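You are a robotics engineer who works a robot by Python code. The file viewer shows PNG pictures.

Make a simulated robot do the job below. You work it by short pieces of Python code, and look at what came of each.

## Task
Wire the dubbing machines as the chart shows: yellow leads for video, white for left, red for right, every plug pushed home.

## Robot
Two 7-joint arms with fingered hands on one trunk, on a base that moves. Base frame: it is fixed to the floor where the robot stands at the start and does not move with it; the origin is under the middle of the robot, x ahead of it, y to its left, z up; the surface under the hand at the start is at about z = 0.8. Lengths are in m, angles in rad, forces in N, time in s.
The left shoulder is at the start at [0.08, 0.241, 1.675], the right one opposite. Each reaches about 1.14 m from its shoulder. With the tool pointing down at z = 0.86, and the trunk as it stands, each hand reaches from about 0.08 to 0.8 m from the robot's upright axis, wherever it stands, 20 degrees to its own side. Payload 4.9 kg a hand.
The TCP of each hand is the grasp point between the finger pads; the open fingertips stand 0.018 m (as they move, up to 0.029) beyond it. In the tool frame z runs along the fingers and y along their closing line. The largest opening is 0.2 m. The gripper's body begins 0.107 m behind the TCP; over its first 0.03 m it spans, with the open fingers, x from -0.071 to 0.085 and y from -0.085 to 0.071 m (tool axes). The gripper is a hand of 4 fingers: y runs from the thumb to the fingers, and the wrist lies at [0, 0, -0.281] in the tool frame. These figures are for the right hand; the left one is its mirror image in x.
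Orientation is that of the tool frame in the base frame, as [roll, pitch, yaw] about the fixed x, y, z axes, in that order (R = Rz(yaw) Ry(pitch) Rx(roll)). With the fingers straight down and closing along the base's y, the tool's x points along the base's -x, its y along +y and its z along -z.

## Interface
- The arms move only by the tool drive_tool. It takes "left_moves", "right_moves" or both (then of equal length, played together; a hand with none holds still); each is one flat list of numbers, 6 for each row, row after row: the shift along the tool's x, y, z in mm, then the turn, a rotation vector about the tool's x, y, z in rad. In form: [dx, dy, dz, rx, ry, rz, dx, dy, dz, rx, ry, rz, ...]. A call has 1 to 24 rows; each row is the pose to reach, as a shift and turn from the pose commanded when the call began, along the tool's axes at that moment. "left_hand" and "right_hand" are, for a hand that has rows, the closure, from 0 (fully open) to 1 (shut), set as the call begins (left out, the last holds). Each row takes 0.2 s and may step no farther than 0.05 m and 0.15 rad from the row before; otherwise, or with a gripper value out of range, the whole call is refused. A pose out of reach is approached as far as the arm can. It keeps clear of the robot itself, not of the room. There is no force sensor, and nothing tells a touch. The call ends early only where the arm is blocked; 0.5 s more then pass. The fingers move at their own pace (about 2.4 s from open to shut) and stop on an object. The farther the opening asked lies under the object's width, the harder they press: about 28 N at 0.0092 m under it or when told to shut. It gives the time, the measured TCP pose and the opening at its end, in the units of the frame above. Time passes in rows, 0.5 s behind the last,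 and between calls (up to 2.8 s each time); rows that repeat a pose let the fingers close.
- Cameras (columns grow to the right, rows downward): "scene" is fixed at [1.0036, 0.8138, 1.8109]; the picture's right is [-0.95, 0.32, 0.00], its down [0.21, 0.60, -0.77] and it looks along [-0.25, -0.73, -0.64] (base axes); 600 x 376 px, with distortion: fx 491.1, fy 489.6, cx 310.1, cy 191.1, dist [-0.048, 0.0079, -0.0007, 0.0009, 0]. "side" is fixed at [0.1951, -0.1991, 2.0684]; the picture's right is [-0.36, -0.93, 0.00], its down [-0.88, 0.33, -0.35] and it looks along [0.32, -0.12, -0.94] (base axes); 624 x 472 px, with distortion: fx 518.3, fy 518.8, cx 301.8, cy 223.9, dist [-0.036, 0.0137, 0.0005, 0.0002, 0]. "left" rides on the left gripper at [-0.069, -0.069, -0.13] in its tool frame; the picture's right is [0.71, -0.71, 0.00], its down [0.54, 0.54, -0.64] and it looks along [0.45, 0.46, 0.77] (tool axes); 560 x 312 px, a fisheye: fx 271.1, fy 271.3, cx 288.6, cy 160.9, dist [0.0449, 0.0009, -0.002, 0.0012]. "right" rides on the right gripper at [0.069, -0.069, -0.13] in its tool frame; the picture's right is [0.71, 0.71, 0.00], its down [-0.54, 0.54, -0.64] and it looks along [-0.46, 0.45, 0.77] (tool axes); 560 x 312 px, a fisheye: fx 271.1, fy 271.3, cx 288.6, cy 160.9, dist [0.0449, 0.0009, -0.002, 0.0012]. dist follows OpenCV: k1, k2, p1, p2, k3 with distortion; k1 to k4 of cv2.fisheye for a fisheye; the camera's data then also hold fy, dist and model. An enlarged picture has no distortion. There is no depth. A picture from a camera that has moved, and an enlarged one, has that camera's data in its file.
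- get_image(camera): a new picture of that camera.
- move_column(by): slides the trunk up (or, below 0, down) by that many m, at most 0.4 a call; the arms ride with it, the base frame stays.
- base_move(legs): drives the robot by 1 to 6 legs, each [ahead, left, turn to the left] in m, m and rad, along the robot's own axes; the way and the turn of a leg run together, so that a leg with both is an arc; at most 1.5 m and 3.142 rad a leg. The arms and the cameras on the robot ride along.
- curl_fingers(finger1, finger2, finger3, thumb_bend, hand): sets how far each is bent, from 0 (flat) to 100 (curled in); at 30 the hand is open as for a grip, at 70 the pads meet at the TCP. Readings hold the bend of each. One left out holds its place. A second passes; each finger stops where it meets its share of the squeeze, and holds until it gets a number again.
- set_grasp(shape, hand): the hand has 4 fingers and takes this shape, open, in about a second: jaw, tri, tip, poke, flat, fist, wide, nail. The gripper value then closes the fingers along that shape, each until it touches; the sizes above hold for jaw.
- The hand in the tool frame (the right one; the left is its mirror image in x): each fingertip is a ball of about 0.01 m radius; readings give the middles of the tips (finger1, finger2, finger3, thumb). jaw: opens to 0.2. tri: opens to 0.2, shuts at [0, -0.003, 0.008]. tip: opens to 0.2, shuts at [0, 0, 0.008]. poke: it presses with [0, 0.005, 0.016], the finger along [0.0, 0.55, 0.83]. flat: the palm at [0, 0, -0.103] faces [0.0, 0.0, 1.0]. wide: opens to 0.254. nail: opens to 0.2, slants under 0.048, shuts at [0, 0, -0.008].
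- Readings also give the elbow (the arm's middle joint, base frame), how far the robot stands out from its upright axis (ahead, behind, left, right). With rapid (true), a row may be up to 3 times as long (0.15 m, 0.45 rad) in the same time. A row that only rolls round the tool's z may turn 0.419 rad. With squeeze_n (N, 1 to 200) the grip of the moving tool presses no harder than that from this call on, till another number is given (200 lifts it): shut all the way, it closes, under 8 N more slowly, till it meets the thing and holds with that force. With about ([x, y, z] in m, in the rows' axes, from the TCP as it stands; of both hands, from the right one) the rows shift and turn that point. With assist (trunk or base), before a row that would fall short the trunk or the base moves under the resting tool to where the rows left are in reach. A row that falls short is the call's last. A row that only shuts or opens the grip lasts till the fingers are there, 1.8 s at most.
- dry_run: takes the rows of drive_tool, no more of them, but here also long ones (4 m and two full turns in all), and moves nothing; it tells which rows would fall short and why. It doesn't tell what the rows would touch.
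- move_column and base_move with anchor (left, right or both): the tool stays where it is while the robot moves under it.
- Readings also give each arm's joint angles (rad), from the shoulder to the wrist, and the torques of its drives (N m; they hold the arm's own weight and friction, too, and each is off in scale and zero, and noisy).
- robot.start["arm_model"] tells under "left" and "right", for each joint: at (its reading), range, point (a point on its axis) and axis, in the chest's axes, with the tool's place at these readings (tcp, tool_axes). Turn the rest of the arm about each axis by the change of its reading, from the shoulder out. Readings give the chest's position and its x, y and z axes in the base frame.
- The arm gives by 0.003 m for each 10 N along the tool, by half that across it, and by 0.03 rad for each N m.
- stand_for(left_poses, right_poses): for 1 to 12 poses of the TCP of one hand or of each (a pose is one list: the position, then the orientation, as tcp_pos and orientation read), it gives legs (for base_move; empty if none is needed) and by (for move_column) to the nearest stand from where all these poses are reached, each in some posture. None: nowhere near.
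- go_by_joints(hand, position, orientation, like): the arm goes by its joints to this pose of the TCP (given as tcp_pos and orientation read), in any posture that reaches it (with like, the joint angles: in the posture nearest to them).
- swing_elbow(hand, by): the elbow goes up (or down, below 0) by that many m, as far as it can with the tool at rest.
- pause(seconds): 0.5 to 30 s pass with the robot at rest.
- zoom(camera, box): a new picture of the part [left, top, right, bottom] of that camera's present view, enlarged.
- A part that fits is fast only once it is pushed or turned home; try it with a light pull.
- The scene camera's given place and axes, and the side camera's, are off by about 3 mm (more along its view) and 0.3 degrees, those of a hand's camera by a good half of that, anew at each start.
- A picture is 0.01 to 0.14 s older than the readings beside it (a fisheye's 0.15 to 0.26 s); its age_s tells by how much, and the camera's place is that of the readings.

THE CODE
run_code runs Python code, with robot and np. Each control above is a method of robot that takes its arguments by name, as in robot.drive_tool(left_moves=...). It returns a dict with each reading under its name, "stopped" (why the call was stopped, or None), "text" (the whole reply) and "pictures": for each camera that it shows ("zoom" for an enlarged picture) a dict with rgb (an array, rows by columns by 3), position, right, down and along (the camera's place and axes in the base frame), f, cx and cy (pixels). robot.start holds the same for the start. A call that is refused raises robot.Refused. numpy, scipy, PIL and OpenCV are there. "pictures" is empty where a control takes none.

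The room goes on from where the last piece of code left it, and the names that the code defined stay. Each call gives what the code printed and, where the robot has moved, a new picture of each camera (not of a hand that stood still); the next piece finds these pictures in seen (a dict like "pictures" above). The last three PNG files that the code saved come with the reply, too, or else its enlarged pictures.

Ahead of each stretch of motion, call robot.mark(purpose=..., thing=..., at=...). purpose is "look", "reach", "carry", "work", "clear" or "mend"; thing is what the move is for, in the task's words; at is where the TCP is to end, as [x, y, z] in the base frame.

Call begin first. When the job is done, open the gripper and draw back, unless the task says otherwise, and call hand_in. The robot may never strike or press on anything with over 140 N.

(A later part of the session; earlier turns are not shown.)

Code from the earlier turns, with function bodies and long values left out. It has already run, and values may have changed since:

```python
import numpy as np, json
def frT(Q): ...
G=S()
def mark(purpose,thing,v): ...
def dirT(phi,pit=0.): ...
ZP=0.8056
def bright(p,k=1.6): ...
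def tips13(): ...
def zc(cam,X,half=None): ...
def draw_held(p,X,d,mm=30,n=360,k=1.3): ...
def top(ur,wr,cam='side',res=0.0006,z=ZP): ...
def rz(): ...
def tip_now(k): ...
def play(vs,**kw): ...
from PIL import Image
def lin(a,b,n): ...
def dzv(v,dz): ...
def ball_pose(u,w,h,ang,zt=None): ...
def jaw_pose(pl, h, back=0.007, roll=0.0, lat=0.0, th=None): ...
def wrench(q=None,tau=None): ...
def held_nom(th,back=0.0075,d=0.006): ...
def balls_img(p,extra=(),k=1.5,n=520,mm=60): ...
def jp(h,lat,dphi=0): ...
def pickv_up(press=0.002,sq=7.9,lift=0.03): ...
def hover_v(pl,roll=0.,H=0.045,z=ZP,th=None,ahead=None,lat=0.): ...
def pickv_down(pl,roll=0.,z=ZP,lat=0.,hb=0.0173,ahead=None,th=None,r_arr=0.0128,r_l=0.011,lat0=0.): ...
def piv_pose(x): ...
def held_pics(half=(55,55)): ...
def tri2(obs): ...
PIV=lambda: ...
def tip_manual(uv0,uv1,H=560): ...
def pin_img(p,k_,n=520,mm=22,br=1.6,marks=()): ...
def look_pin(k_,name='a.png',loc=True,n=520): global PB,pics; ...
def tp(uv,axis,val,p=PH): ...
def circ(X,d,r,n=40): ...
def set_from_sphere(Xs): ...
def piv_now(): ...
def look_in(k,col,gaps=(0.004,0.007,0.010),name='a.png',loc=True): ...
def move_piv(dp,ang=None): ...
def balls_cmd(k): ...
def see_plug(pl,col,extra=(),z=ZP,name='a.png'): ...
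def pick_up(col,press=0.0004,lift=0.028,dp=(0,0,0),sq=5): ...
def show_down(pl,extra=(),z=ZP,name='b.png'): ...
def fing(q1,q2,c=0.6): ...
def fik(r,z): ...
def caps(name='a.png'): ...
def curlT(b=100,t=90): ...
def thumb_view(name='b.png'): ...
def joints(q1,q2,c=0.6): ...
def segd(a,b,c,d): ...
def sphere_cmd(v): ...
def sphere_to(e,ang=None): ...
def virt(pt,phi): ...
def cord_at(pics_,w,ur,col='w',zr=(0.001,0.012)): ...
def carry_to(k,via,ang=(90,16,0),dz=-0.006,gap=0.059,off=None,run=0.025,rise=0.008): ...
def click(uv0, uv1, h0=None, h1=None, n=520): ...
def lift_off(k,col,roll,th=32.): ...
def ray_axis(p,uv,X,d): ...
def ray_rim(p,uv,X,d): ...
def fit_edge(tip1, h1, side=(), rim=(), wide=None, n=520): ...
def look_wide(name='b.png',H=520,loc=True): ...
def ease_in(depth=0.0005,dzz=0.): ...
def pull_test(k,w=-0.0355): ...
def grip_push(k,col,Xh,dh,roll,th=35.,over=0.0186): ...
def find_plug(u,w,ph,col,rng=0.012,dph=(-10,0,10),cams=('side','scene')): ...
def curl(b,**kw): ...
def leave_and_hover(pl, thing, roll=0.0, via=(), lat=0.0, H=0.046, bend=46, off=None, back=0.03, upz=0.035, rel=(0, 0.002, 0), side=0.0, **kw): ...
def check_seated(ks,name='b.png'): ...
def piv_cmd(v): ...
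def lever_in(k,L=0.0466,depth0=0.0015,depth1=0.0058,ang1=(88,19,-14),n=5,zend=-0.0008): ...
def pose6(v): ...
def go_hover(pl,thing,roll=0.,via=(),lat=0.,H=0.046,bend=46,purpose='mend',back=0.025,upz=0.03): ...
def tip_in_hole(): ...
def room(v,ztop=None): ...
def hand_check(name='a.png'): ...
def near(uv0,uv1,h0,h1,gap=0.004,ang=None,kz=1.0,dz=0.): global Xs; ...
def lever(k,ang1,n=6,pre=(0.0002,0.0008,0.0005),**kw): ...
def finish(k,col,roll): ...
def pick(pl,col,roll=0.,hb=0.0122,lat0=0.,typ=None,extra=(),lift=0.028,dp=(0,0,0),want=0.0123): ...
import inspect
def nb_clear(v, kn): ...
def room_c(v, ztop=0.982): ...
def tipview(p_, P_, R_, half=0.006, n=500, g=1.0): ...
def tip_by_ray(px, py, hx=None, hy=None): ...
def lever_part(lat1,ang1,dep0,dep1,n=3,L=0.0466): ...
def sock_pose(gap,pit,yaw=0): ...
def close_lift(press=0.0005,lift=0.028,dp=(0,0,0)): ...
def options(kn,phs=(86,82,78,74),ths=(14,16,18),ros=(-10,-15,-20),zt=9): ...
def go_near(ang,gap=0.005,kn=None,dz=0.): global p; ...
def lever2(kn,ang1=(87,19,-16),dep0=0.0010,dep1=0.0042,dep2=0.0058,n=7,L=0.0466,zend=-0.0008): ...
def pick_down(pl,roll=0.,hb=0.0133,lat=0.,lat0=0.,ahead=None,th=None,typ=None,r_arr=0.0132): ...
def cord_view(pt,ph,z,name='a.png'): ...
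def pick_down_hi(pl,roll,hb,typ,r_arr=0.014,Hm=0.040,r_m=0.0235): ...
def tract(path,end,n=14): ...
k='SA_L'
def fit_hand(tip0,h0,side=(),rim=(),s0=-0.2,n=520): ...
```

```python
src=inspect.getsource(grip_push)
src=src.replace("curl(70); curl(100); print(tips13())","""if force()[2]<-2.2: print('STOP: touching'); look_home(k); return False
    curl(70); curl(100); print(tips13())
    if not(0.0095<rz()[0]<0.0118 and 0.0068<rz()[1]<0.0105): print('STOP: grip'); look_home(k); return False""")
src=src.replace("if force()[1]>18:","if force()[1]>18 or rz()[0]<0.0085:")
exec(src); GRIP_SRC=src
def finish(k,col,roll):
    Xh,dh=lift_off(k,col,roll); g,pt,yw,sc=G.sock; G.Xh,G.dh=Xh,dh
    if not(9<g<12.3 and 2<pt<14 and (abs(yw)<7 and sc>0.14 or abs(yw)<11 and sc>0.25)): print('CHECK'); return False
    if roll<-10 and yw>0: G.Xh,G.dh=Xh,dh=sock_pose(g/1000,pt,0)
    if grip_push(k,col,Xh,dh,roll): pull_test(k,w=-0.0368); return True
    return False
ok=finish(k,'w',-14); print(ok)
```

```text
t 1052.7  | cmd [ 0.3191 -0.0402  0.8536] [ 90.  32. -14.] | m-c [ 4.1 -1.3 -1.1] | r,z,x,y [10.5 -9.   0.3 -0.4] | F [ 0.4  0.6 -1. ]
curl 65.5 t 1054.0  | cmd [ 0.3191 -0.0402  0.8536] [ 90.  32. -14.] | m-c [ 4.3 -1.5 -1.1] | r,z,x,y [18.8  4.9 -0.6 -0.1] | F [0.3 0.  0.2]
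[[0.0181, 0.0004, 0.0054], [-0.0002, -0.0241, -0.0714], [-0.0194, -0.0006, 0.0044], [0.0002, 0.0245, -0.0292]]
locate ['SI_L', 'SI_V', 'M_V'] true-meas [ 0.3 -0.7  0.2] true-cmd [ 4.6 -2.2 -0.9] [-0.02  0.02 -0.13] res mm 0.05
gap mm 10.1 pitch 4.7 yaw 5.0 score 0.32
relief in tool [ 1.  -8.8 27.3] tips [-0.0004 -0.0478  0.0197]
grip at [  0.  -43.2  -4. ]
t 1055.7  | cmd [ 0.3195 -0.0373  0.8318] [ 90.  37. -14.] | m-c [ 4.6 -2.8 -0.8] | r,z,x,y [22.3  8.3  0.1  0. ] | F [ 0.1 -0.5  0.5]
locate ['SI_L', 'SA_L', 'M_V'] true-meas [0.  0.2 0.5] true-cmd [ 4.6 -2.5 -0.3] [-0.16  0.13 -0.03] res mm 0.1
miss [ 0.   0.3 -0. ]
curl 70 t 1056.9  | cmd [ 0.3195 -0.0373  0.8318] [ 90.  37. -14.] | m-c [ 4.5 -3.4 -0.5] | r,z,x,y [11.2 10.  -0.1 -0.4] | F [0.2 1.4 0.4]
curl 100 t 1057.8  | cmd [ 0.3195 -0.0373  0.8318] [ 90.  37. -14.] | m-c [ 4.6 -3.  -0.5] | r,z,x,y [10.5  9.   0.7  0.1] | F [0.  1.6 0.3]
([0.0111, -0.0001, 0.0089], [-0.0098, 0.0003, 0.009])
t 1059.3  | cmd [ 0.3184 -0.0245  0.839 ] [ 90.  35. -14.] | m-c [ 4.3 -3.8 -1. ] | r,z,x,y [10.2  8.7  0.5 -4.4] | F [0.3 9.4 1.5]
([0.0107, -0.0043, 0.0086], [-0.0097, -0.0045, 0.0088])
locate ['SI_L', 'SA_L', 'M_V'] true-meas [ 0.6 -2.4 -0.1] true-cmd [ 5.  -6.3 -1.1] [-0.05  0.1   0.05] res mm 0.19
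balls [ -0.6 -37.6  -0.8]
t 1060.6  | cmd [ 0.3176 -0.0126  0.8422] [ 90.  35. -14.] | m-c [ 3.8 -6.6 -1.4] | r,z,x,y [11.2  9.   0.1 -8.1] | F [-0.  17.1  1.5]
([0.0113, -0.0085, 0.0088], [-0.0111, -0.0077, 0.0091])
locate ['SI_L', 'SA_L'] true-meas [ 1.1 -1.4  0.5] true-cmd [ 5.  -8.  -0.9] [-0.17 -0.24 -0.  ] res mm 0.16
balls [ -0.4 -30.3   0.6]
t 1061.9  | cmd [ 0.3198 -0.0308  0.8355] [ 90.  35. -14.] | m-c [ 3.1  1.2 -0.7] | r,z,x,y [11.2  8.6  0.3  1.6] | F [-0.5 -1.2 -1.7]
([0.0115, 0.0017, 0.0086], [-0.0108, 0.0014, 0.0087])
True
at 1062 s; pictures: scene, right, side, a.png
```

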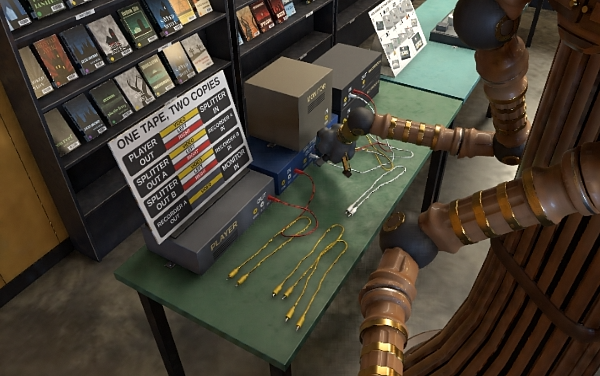

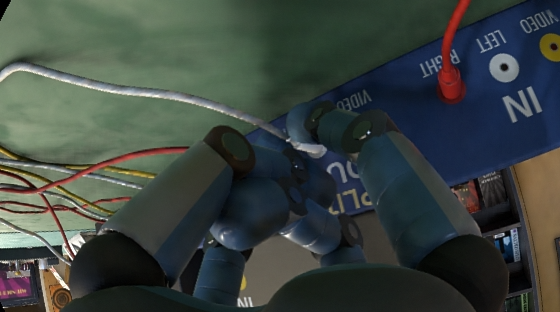

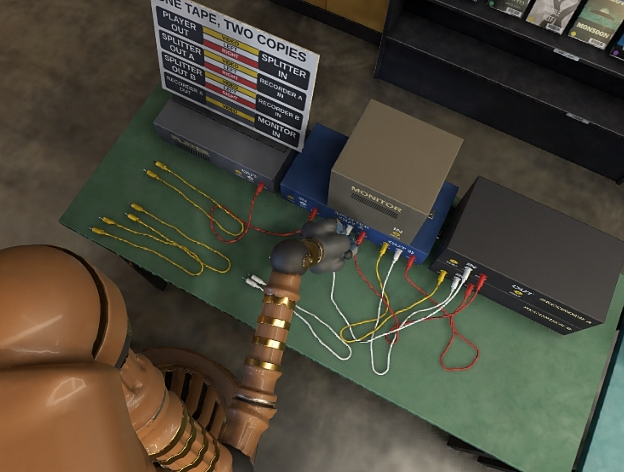

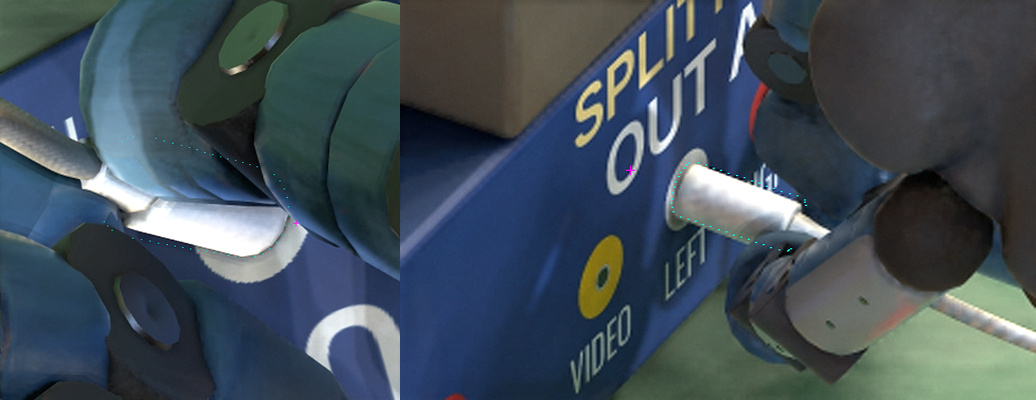

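```python
G.used.add(k)
pf=find_plug(.177,-.220,177,'w',rng=0.002,dph=(-2,2)); pn=find_plug(.169,-.2345,180,'w',rng=0.002,dph=(-2,2))
top((-0.02,0.62),(-0.34,0.02),cam='side',res=0.0006).save('a.png')
X=frT([0.19,-0.23,ZP]); z=zc('scene',X,(25,15.7)); draw_held(z,frT([pf[0],pf[1],ZP]),dirT(pf[2]),mm=80,n=500,k=1.3).save('b.png')
```

```text
[  0.1764  -0.2203 177.0391] 0.61
[  0.1686  -0.2342 176.499 ] 0.65
at 1062 s; pictures: a.png, b.png
```

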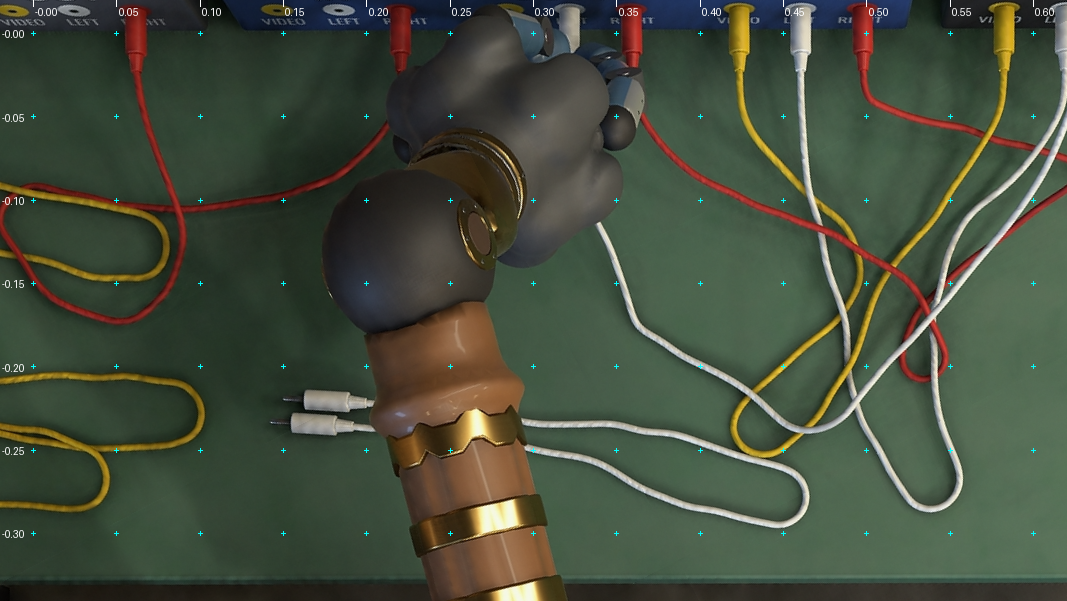

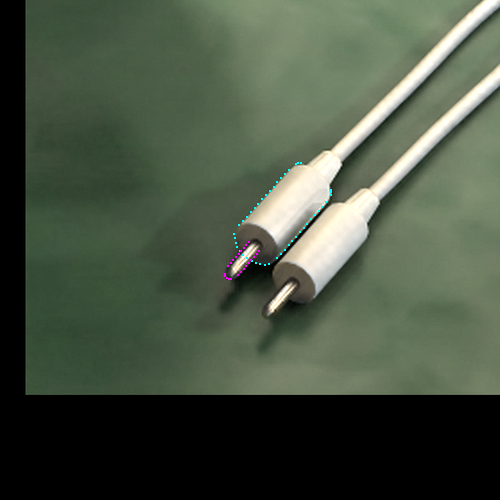

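```python
pl=pf
leave_and_hover(pl,'last white lead, first plug',roll=7,via=[[0.27,-0.16,0.885,130,14,-3]],rel=(0,0.0025,0))
pl=see_plug(pl,'w'); check_seated(['SA_L','SA_R'])
```

```text
t 1062.4  | cmd [ 0.3198 -0.0283  0.8355] [ 90.  35. -14.] | m-c [ 3.6 -1.1 -1.3] | r,z,x,y [10.6  8.9 -0.2  0.2] | F [ 0.9  0.9 -1.5]
curl 46 t 1063.7  | cmd [ 0.3198 -0.0283  0.8355] [ 90.  35. -14.] | m-c [ 3.9 -1.6 -0.9] | r,z,x,y [15.8  8.2  0.2  0.4] | F [ 0.3 -0.1  0.3]
t 1065.0  | cmd [ 0.3198 -0.0608  0.8705] [ 90.  35. -14.] | m-c [ 3.5 -2.1 -0.4] | r,z,x,y [22.   8.4 -0.2 -0.3] | F [ 0.3 -0.3  0.2]
16 rows
every row is in reach
t 1068.7  | cmd [ 0.1929 -0.2192  0.8371] [177.   2.   7.] | m-c [ 4.1 -1.7 -0.9] | r,z,x,y [69.2  8.   0.1  0.1] | F [-0.1 -0.1  0.2]
[[0.0693, -0.0001, 0.0074], [-0.0002, -0.0247, -0.0714], [-0.0691, 0.0003, 0.0085], [0.0004, 0.0228, -0.0252]] [-0.688, -0.937, 0.895, 2.192, 0.799, -1.553, -0.674]
locate ['SA_V'] true-meas [ 0.3 -0.2 -0.4] true-cmd [ 4.4 -1.8 -1.2] [-0.09  0.05  0.13] res mm 0.04
hand cam [  0.1763  -0.22   176.8121] 0.83 vs given [-0.1  0.3 -0.2]
two cams [ 0.1762 -0.22    0.8053] [177.1   1.3] [(np.float32(0.8), np.float32(0.62)), (np.float32(0.44), np.float32(0.16))]
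at 1069 s; pictures: scene, right, side, a.png, b.png
```

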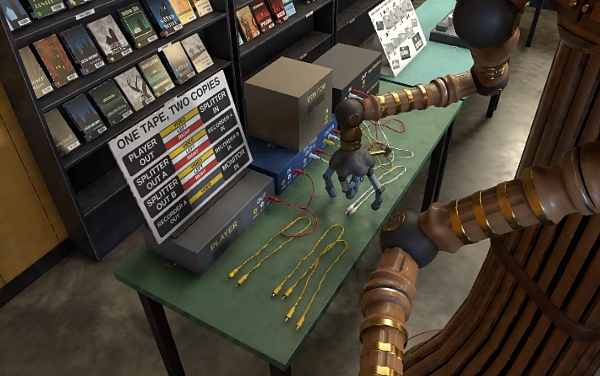

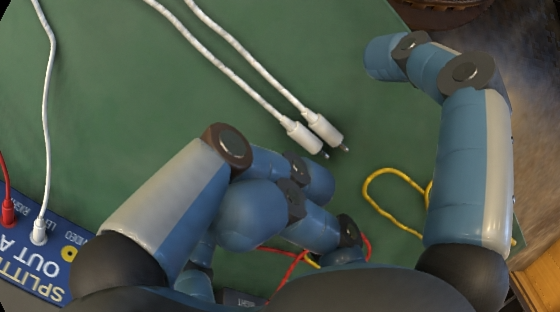

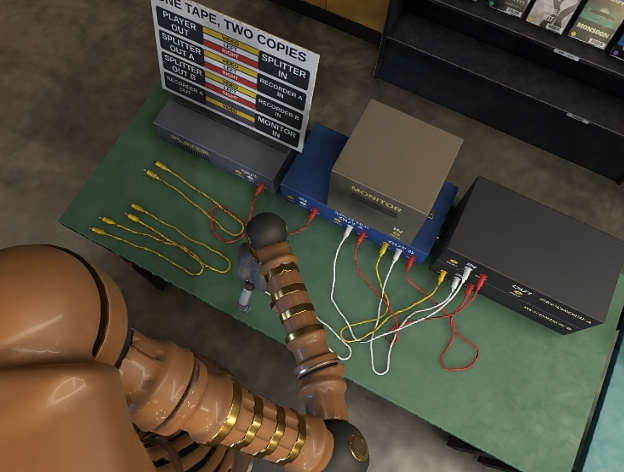

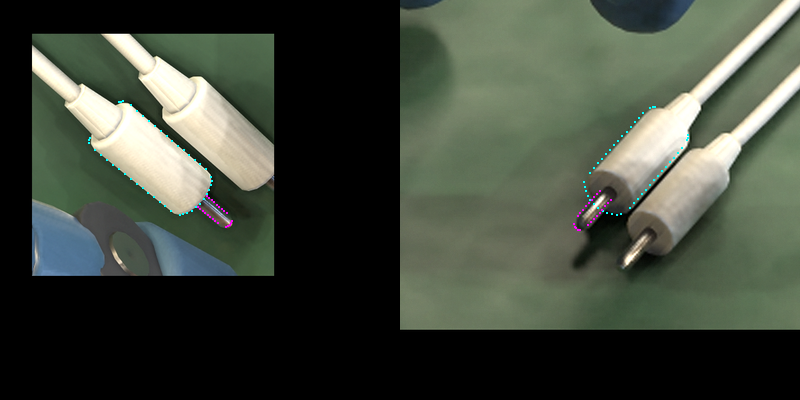

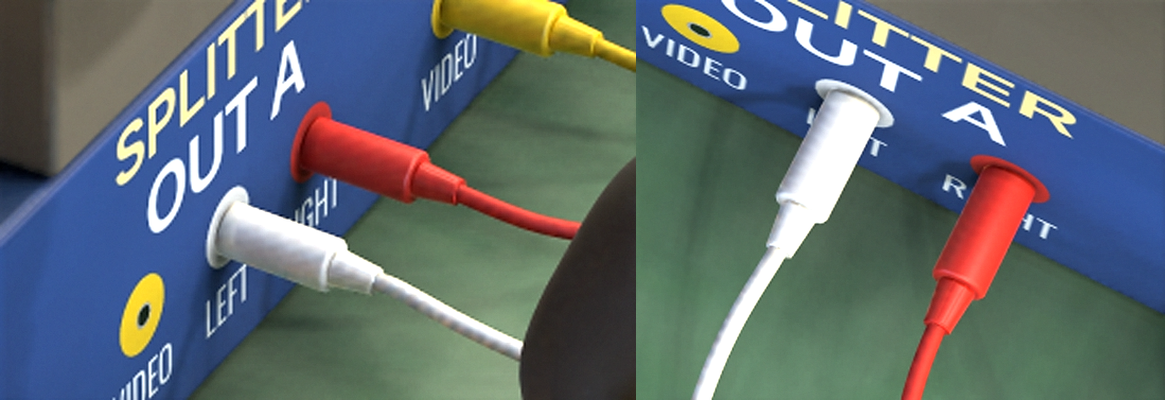

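```python
pick_down(pl,roll=9,hb=0.0140,typ=[0.0044,-0.002,-0.0014])
show_down(pl,extra=[(pn[0],pn[1],pn[2],'w')]); print(tips13())
X=frT([pl[0],pl[1],ZP]); Image.fromarray(bright(zc('scene',X,(15,9.4)),1.5)['rgb']).save('a.png')
```

```text
t 1069.3  | cmd [ 0.1923 -0.219   0.8356] [176.8   2.    7. ] | m-c [ 3.6 -2.2 -2.6] | r,z,x,y [69.2  8.   0.1  0.1] | F [0.1 0.1 1.2]
curl 100 t 1070.6  | cmd [ 0.1923 -0.219   0.8356] [176.8   2.    7. ] | m-c [ 3.6 -2.2 -2.5] | r,z,x,y [52.6  6.8  0.9  0.2] | F [0.1 0.2 0.8]
t 1072.3  | cmd [ 0.1923 -0.219   0.8206] [176.8   2.    7. ] | m-c [ 3.5 -2.  -1.2] | r,z,x,y [28.1 -2.6  0.7  0.7] | F [0.4 0.1 1.3]
t 1076.2  | cmd [ 0.1923 -0.219   0.8052] [176.8   2.    9. ] | m-c [ 4.4 -1.5 -1.1] | r,z,x,y [ 10.6 -10.4   0.3   0.2] | F [-0.1  0.3 -0.2]
locate ['SA_V', 'plug'] true-meas [ 0.3  0.4 -0.4] true-cmd [ 4.7 -1.1 -1.5] [ 0.07 -0.14 -0.5 ] res mm 0.13
balls [array([ 196.5, -229.2,   16.6]), array([ 197.9, -208.4,   12.3])] rear face in tool [ 1.3  7.8 -1.5]
([0.0109, 0.0004, -0.011], [-0.0104, 0.0, -0.0098])
at 1076 s; pictures: scene, right, side, b.png, a.png
```

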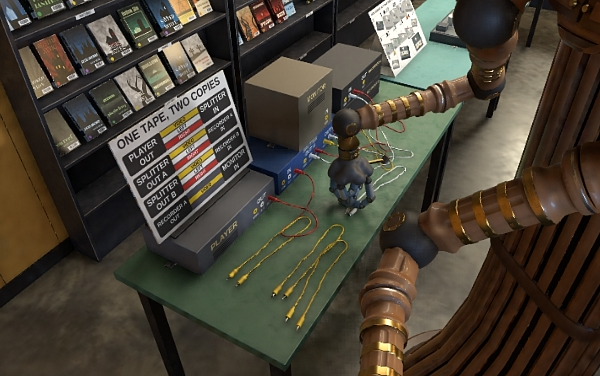

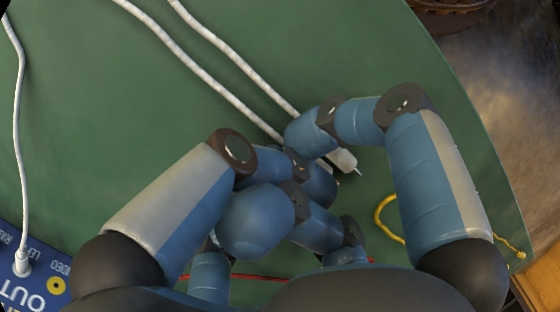

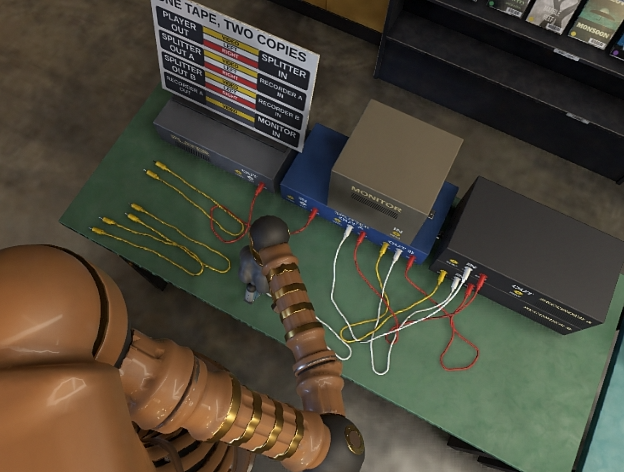

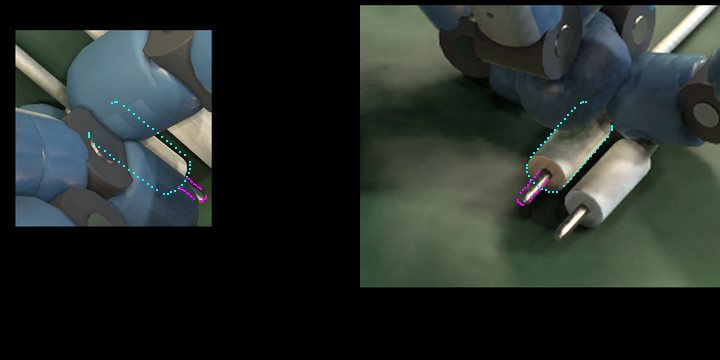

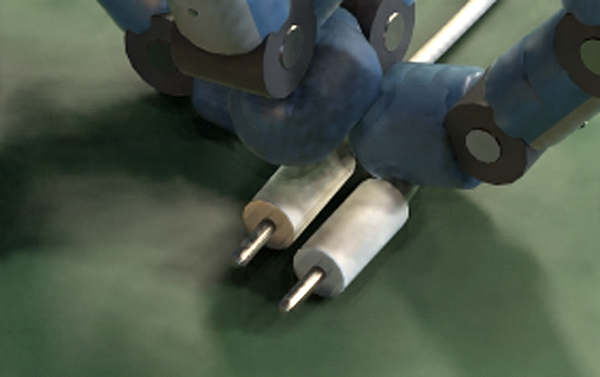

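```python
ok=close_lift(press=0.0018); print(ok)
X=G.P+G.R@G.Xt; Image.fromarray(bright(zc('scene',X,(25,15.7)),1.5)['rgb']).save('a.png')
```

```text
t 1076.7  | cmd [ 0.1923 -0.219   0.8034] [176.8   2.    9. ] | m-c [ 5.  -0.9 -1.2] | r,z,x,y [ 10.8 -10.8   0.1   0.2] | F [-0.2  0.1  0.7]
curl 100 t 1077.7  | cmd [ 0.1923 -0.219   0.8034] [176.8   2.    9. ] | m-c [ 5.  -0.9 -1.2] | r,z,x,y [ 10.4 -10.8   0.5   0.2] | F [ 0.  -0.   0.5]
t 1079.1  | cmd [ 0.1923 -0.219   0.8314] [176.8   2.    9. ] | m-c [ 4.7 -1.3 -2.1] | r,z,x,y [ 10.4 -10.8   0.5   0.2] | F [ 0.2 -0.1  1.8]
[[0.0109, 0.0004, -0.011], [0.0005, -0.0203, -0.0724], [-0.0099, -0.0001, -0.0105], [0.0004, 0.0236, -0.0258]]
True
at 1079 s; pictures: scene, right, side, a.png
```

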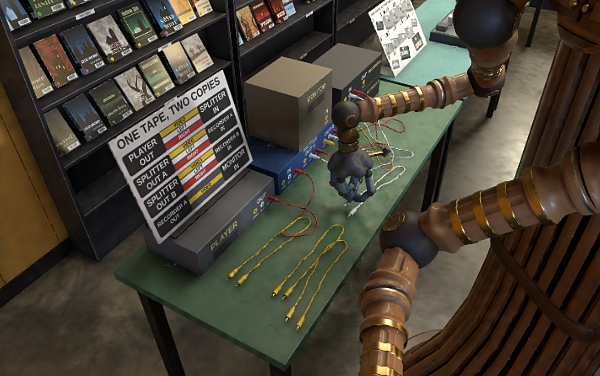

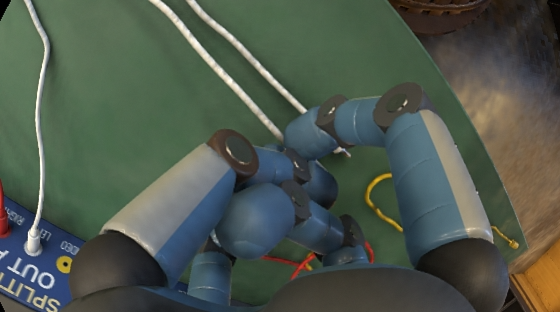

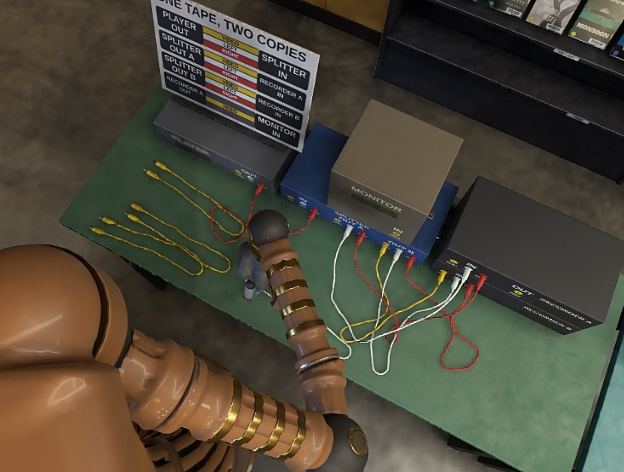

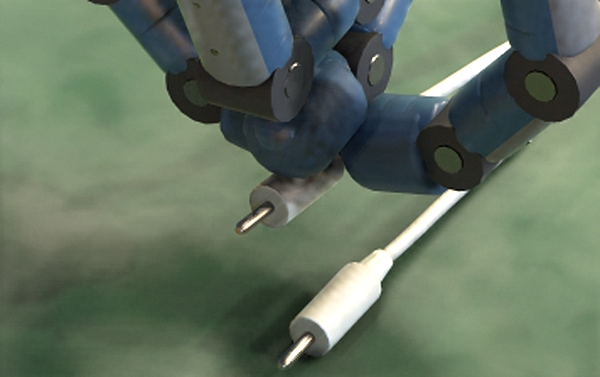

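```python
k='SI_L'
if carry_to(k,[[0.186,-0.205,0.858,158,6,4],[0.172,-0.155,0.872,118,12,-5],[0.178,-0.115,0.866,90,17,-12]],ang=(84,17,-14),dz=-0.006,gap=0.058,run=0.02,rise=0.018):
    look_wide(); look_pin(k,loc=False); tip_now(k)
```

```text
18 rows
every row is in reach
t 1083.1  | cmd [ 0.1868 -0.0519  0.8282] [ 84.  17. -14.] | m-c [ 4.1 -1.2 -3.2] | r,z,x,y [11.  -9.9  1.1  0. ] | F [ 0.4  0.4 -0.1]
([0.0121, 0.0001, -0.0092], [-0.0099, -0.0001, -0.0105]) [-0.368, -0.326, 0.888, 2.032, -0.099, -1.655, 0.424]
locate ['SI_L'] true-meas [ 1.  -0.2  1. ] true-cmd [ 5.1 -1.4 -2.2] [ 0.01  0.12 -0.2 ] res mm 0.1
tip-socket mm [  2.4 -11.9   8.6] [88.9 18.5]
at 1083 s; pictures: scene, right, side, b.png, a.png
```

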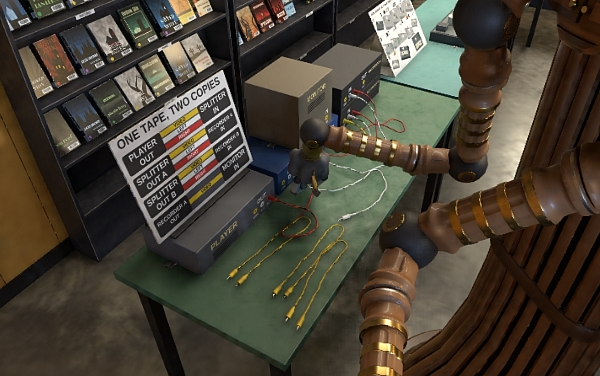

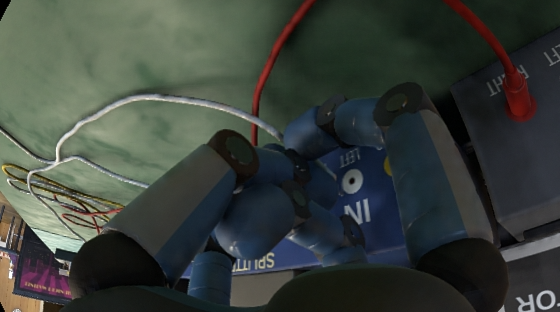

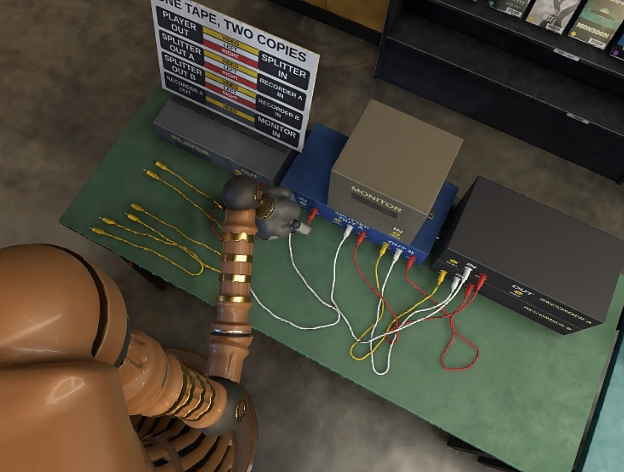

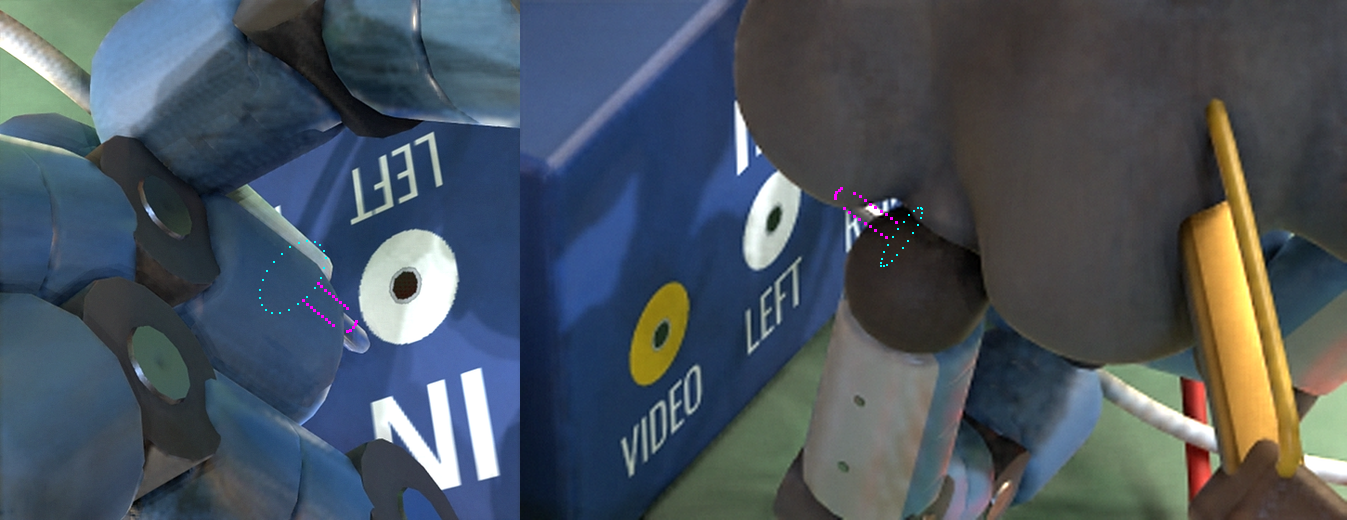

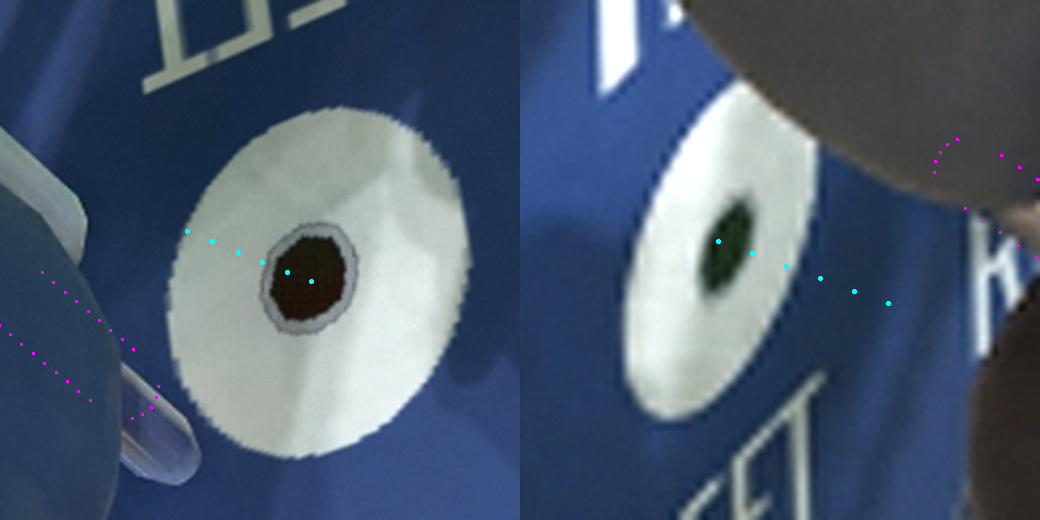

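```python
G.xm=rz()[2]; G.zp=rz()[1]+0.0075
fit_hand((167,453),(309,278),side=[(270,203),(300,228)],rim=[(333,267),(329,282)],s0=0.0)
options('SI_R',phs=(84,80,76),ths=(16,18),ros=(-8,-13))
look_wide(loc=False)
```

```text
fit [-0.2 12.   2.4 -0.1  0.1] res [-0.1 -0.1 -0.5  0.5  0.4  0.2] sphere-socket [ -1.8 -16.2  13.7] world [94.3 27.5]
ray [ 0.51  0.77 -0.38] off the ray [ 7.76 -1.89  6.6 ] along -18.6
84 16 -8 entry 27.4 [90.9 27.4] [22.1 12.3] room [ 0.8 14.7] 4.8
84 16 -13 entry 26.9 [93.5 26.7] [21.2 10.7] room [-0.1 11.8] 3.9
84 18 -8 entry 29.4 [91.4 29.4] [22.2 12.9] room [ 4.2 12.8] 8.5
84 18 -13 entry 28.9 [94.1 28.6] [21.1 10.9] room [3.3 9.9] 7.6
80 16 -8 entry 27.6 [86.9 27.4] [24.6 14.6] room [-0.7 14.7] 3.8
80 16 -13 entry 26.7 [89.5 26.7] [23.9 13.2] room [-2.2 11.8] 2.2
80 18 -8 entry 29.5 [87.4 29.4] [24.7 15. ] room [ 2.6 12.8] 7.4
80 18 -13 entry 28.6 [90.1 28.6] [23.7 13.2] room [1.2 9.9] 5.9
76 16 -8 entry 28.2 [82.9 27.4] [27.3 17.1] room [-2.6 14.7] 2.7
76 16 -13 entry 27.0 [85.5 26.7] [26.6 16. ] room [-4.6 11.8] 0.5
76 18 -8 entry 30.0 [83.4 29.4] [27.3 17.3] room [ 0.7 12.8] 6.3
76 18 -13 entry 28.9 [86.1 28.6] [26.4 15.9] room [-1.2  9.9] 4.1
at 1083 s; pictures: b.png
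```

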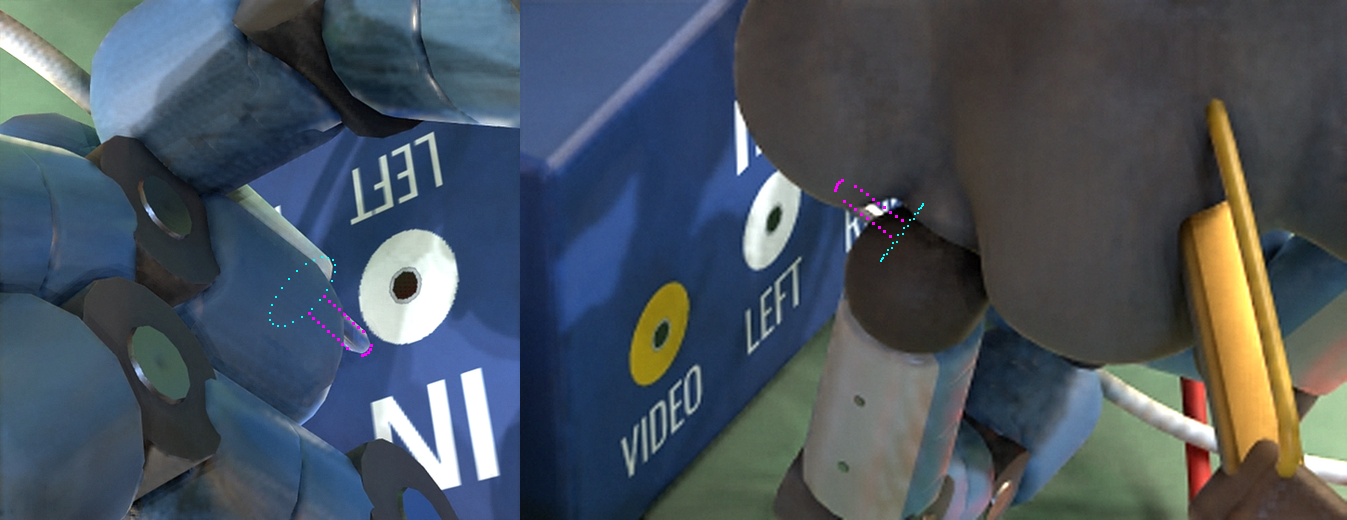

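```python
G.ztop=0.894
options('SI_R',phs=(76,),ths=(15,16,17),ros=(-11,),zt=0.892)
G.off[:3]-=G.ray*0.001
go_near((76,16.5,-11),gap=0.0045,kn='SI_R')
```

```text
76 15 -11 entry 26.6 [84.2 26. ] [26.9 16.4] room [ 2.9 13.9] 4.4
76 16 -11 entry 27.5 [84.5 27. ] [26.8 16.3] room [ 3.9 12.9] 5.3
76 17 -11 entry 28.4 [84.7 28. ] [26.8 16.3] room [ 4.9 12. ] 6.3
[28.4, 26.7, 24.3, 22.4, 21.5, 21.2, 21.1]
room [ 9.4 12.5]
t 1084.7  | cmd [ 0.1821 -0.0395  0.8141] [ 76.   16.5 -11. ] | m-c [ 4.1 -1.6 -1.5] | r,z,x,y [ 10.6 -10.8   0.7  -0.2] | F [-0.   1.1 -1.1]
([0.0114, -0.0003, -0.0112], [-0.0099, -0.0001, -0.0105])
locate ['SI_V', 'SI_L'] true-meas [ 0.7 -0.2  0.1] true-cmd [ 4.8 -1.8 -1.4] [ 0.07  0.04 -0.34] res mm 0.12
tip-socket mm [ 0.3 -2.7  1.1] [84.7 27.4]
at 1085 s; pictures: scene, right, side, b.png, a.png
```

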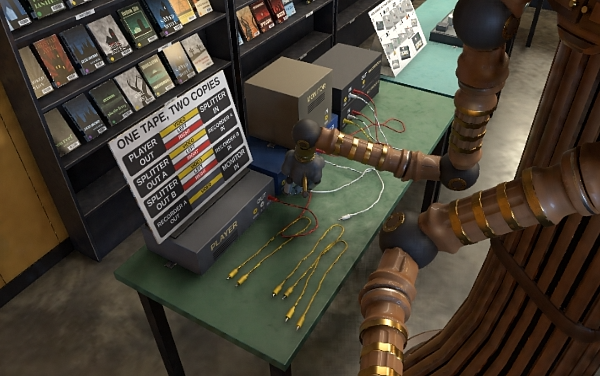

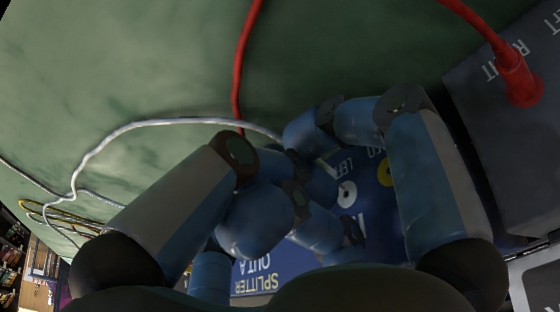

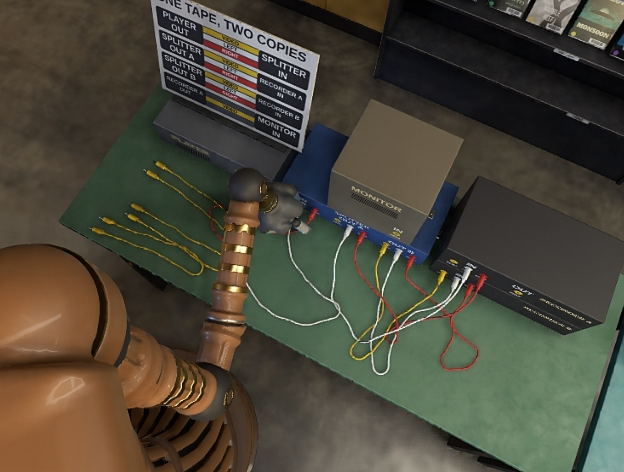

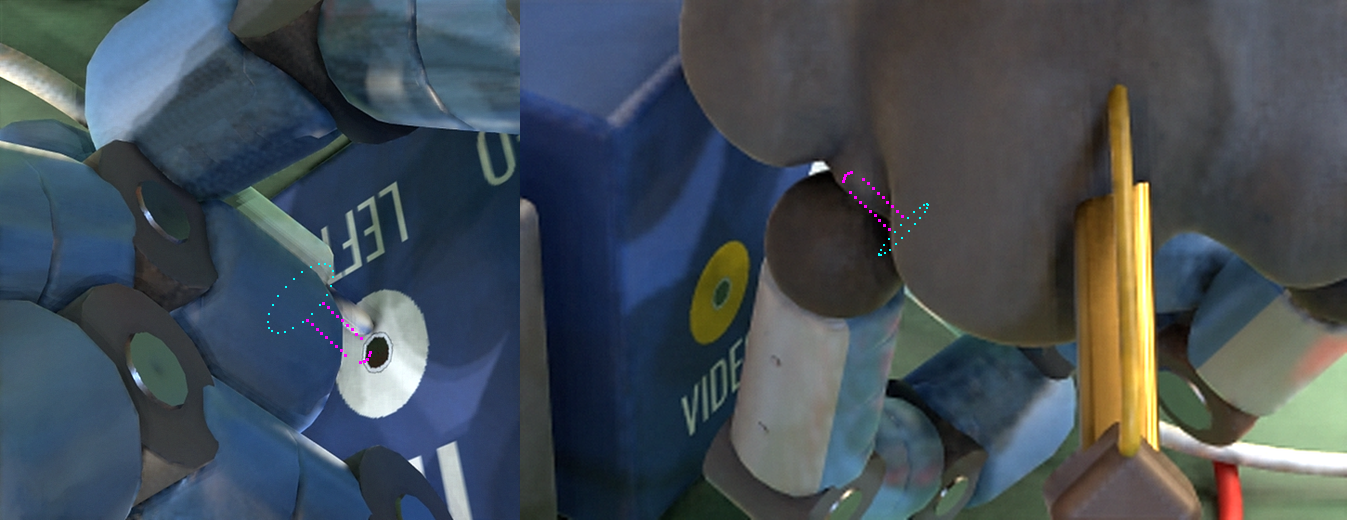

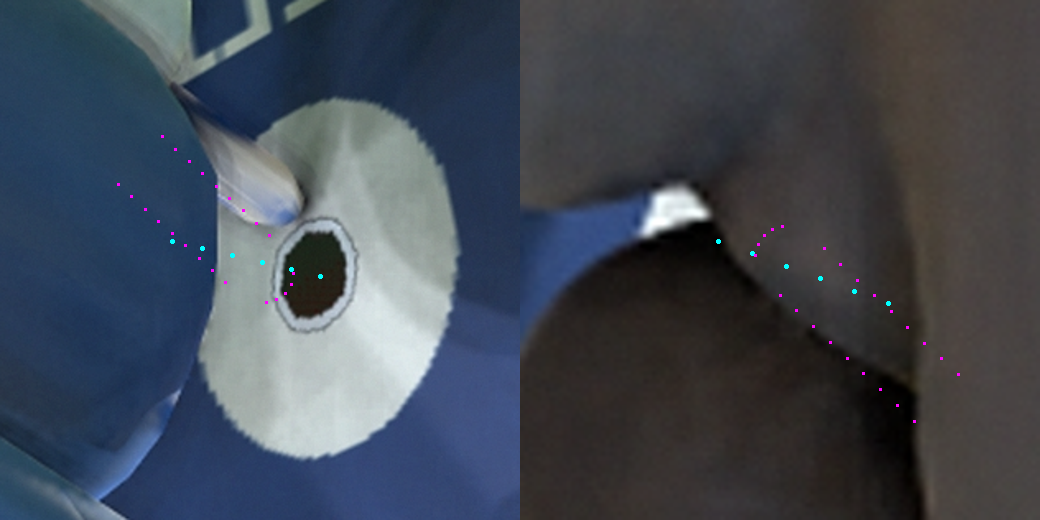

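```python
G.xm=rz()[2]; G.zp=rz()[1]+0.0075
fit_hand((271,194),(315,275),side=[(270,202),(300,226)],rim=[(333,257),(332,275)],s0=-0.3)
look_wide(loc=False)
```

```text
fit [-0.3  4.4  4.9 -0.5 -0.4] res [-0.4  0.3 -0.3 -0.8  0.7  0.2] sphere-socket [ 0.1 -2.2 -4. ] world [85.5 19.4]
ray [ 0.63  0.69 -0.37] off the ray [ 0.04 -2.19 -4.  ] along 0.1
at 1085 s; pictures: b.png
```

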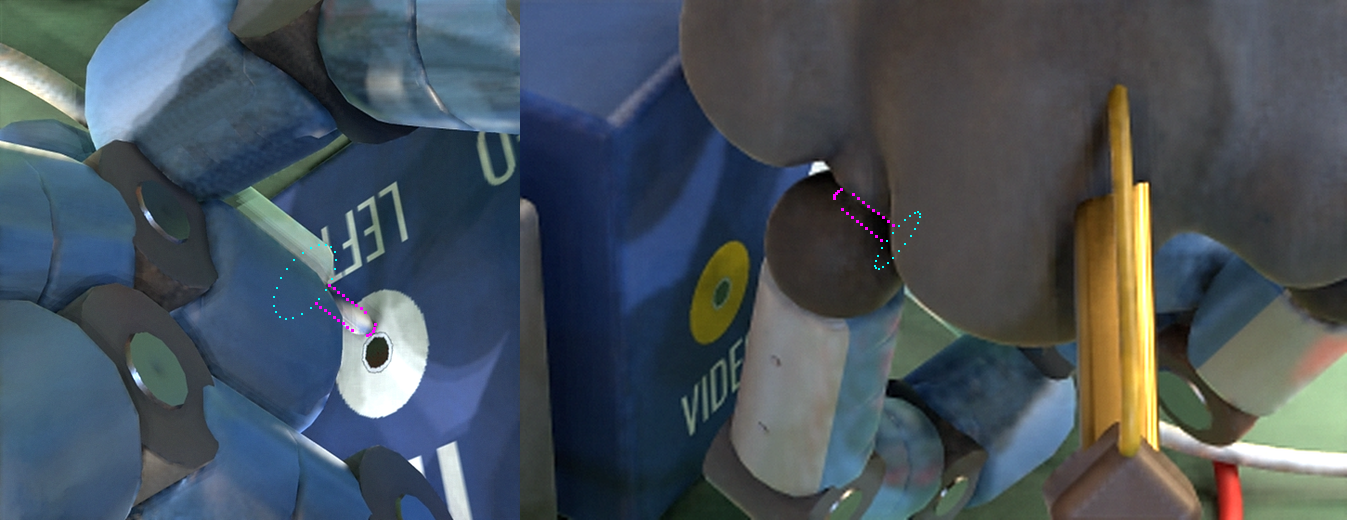

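```python
v=G.c.copy(); v[:3]+=[-0.0005,-0.0004,0.0032]
mark('carry',G.thing,v); play([(G.c+v)/2,v,v]); print(tips13())
look_wide(); look_pin(k,loc=False)
```

```text
t 1085.5  | cmd [ 0.1816 -0.0399  0.8173] [ 76.   16.5 -11. ] | m-c [ 4.9 -1.3 -2.7] | r,z,x,y [ 10.6 -10.8   0.7  -0.2] | F [ 0.2  1.  -0.8]
([0.0114, -0.0003, -0.0112], [-0.0099, -0.0001, -0.0105])
locate ['SI_V', 'SI_L'] true-meas [0.  0.1 0.3] true-cmd [ 4.9 -1.2 -2.4] [ 0.24  0.1  -0.18] res mm 0.06
at 1086 s; pictures: scene, side, b.png, a.png
```

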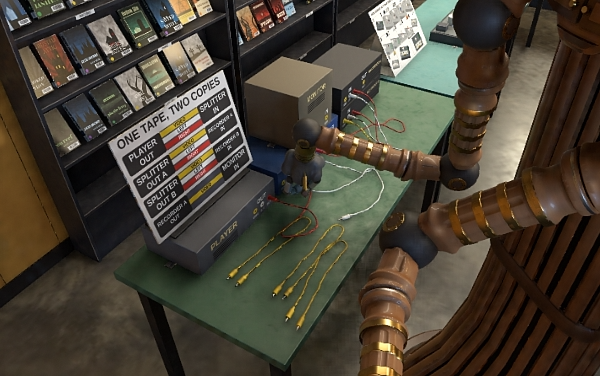

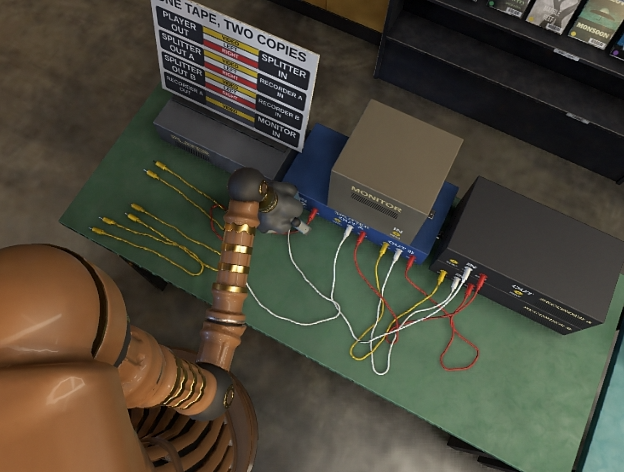

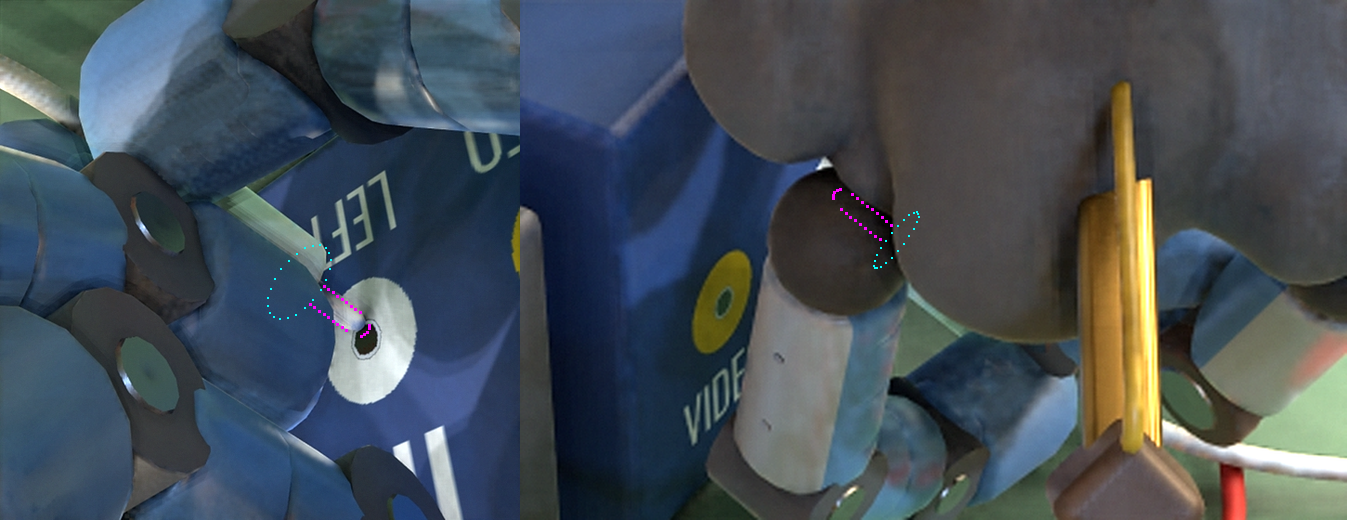

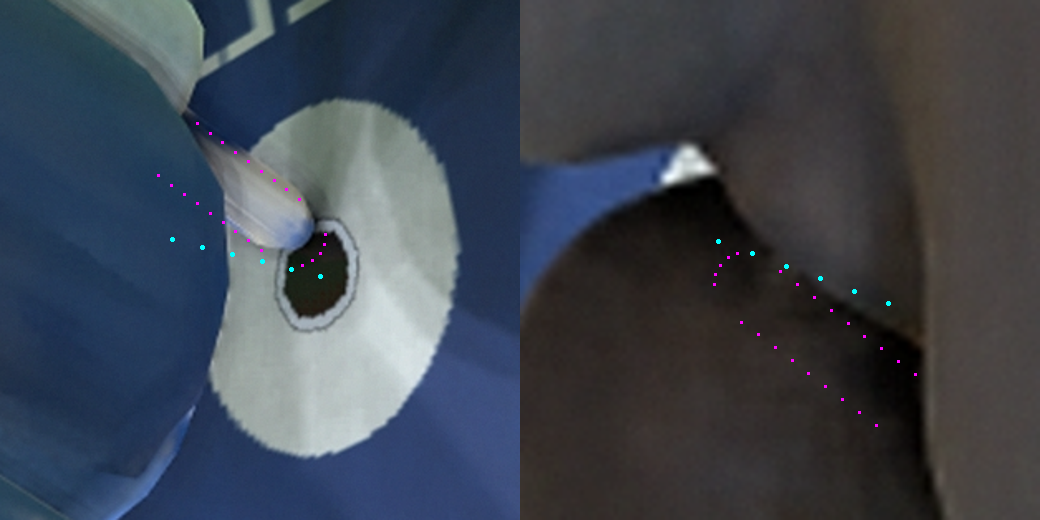

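```python
v=G.c.copy(); v[:3]+=[0,-0.0002,0.0030]
mark('carry',G.thing,v); play([(G.c+v)/2,v,v]); print(tips13())
look_wide(); look_pin(k,loc=False); print(np.round(piv_now()*1000,1))
```

```text
t 1086.2  | cmd [ 0.1816 -0.0401  0.8203] [ 76.   16.5 -11. ] | m-c [ 3.8 -1.5 -0.8] | r,z,x,y [ 10.6 -10.8   0.7  -0.2] | F [0.4 0.  0.2]
([0.0114, -0.0003, -0.0112], [-0.0099, -0.0001, -0.0105])
locate ['SI_V', 'SI_L'] true-meas [ 1.1 -1.1 -1.7] true-cmd [ 4.9 -2.6 -2.5] [ 0.25  0.08 -0.18] res mm 0.22
[ -4.2 -46.6 -14.7]
at 1086 s; pictures: scene, right, side, b.png, a.png
```

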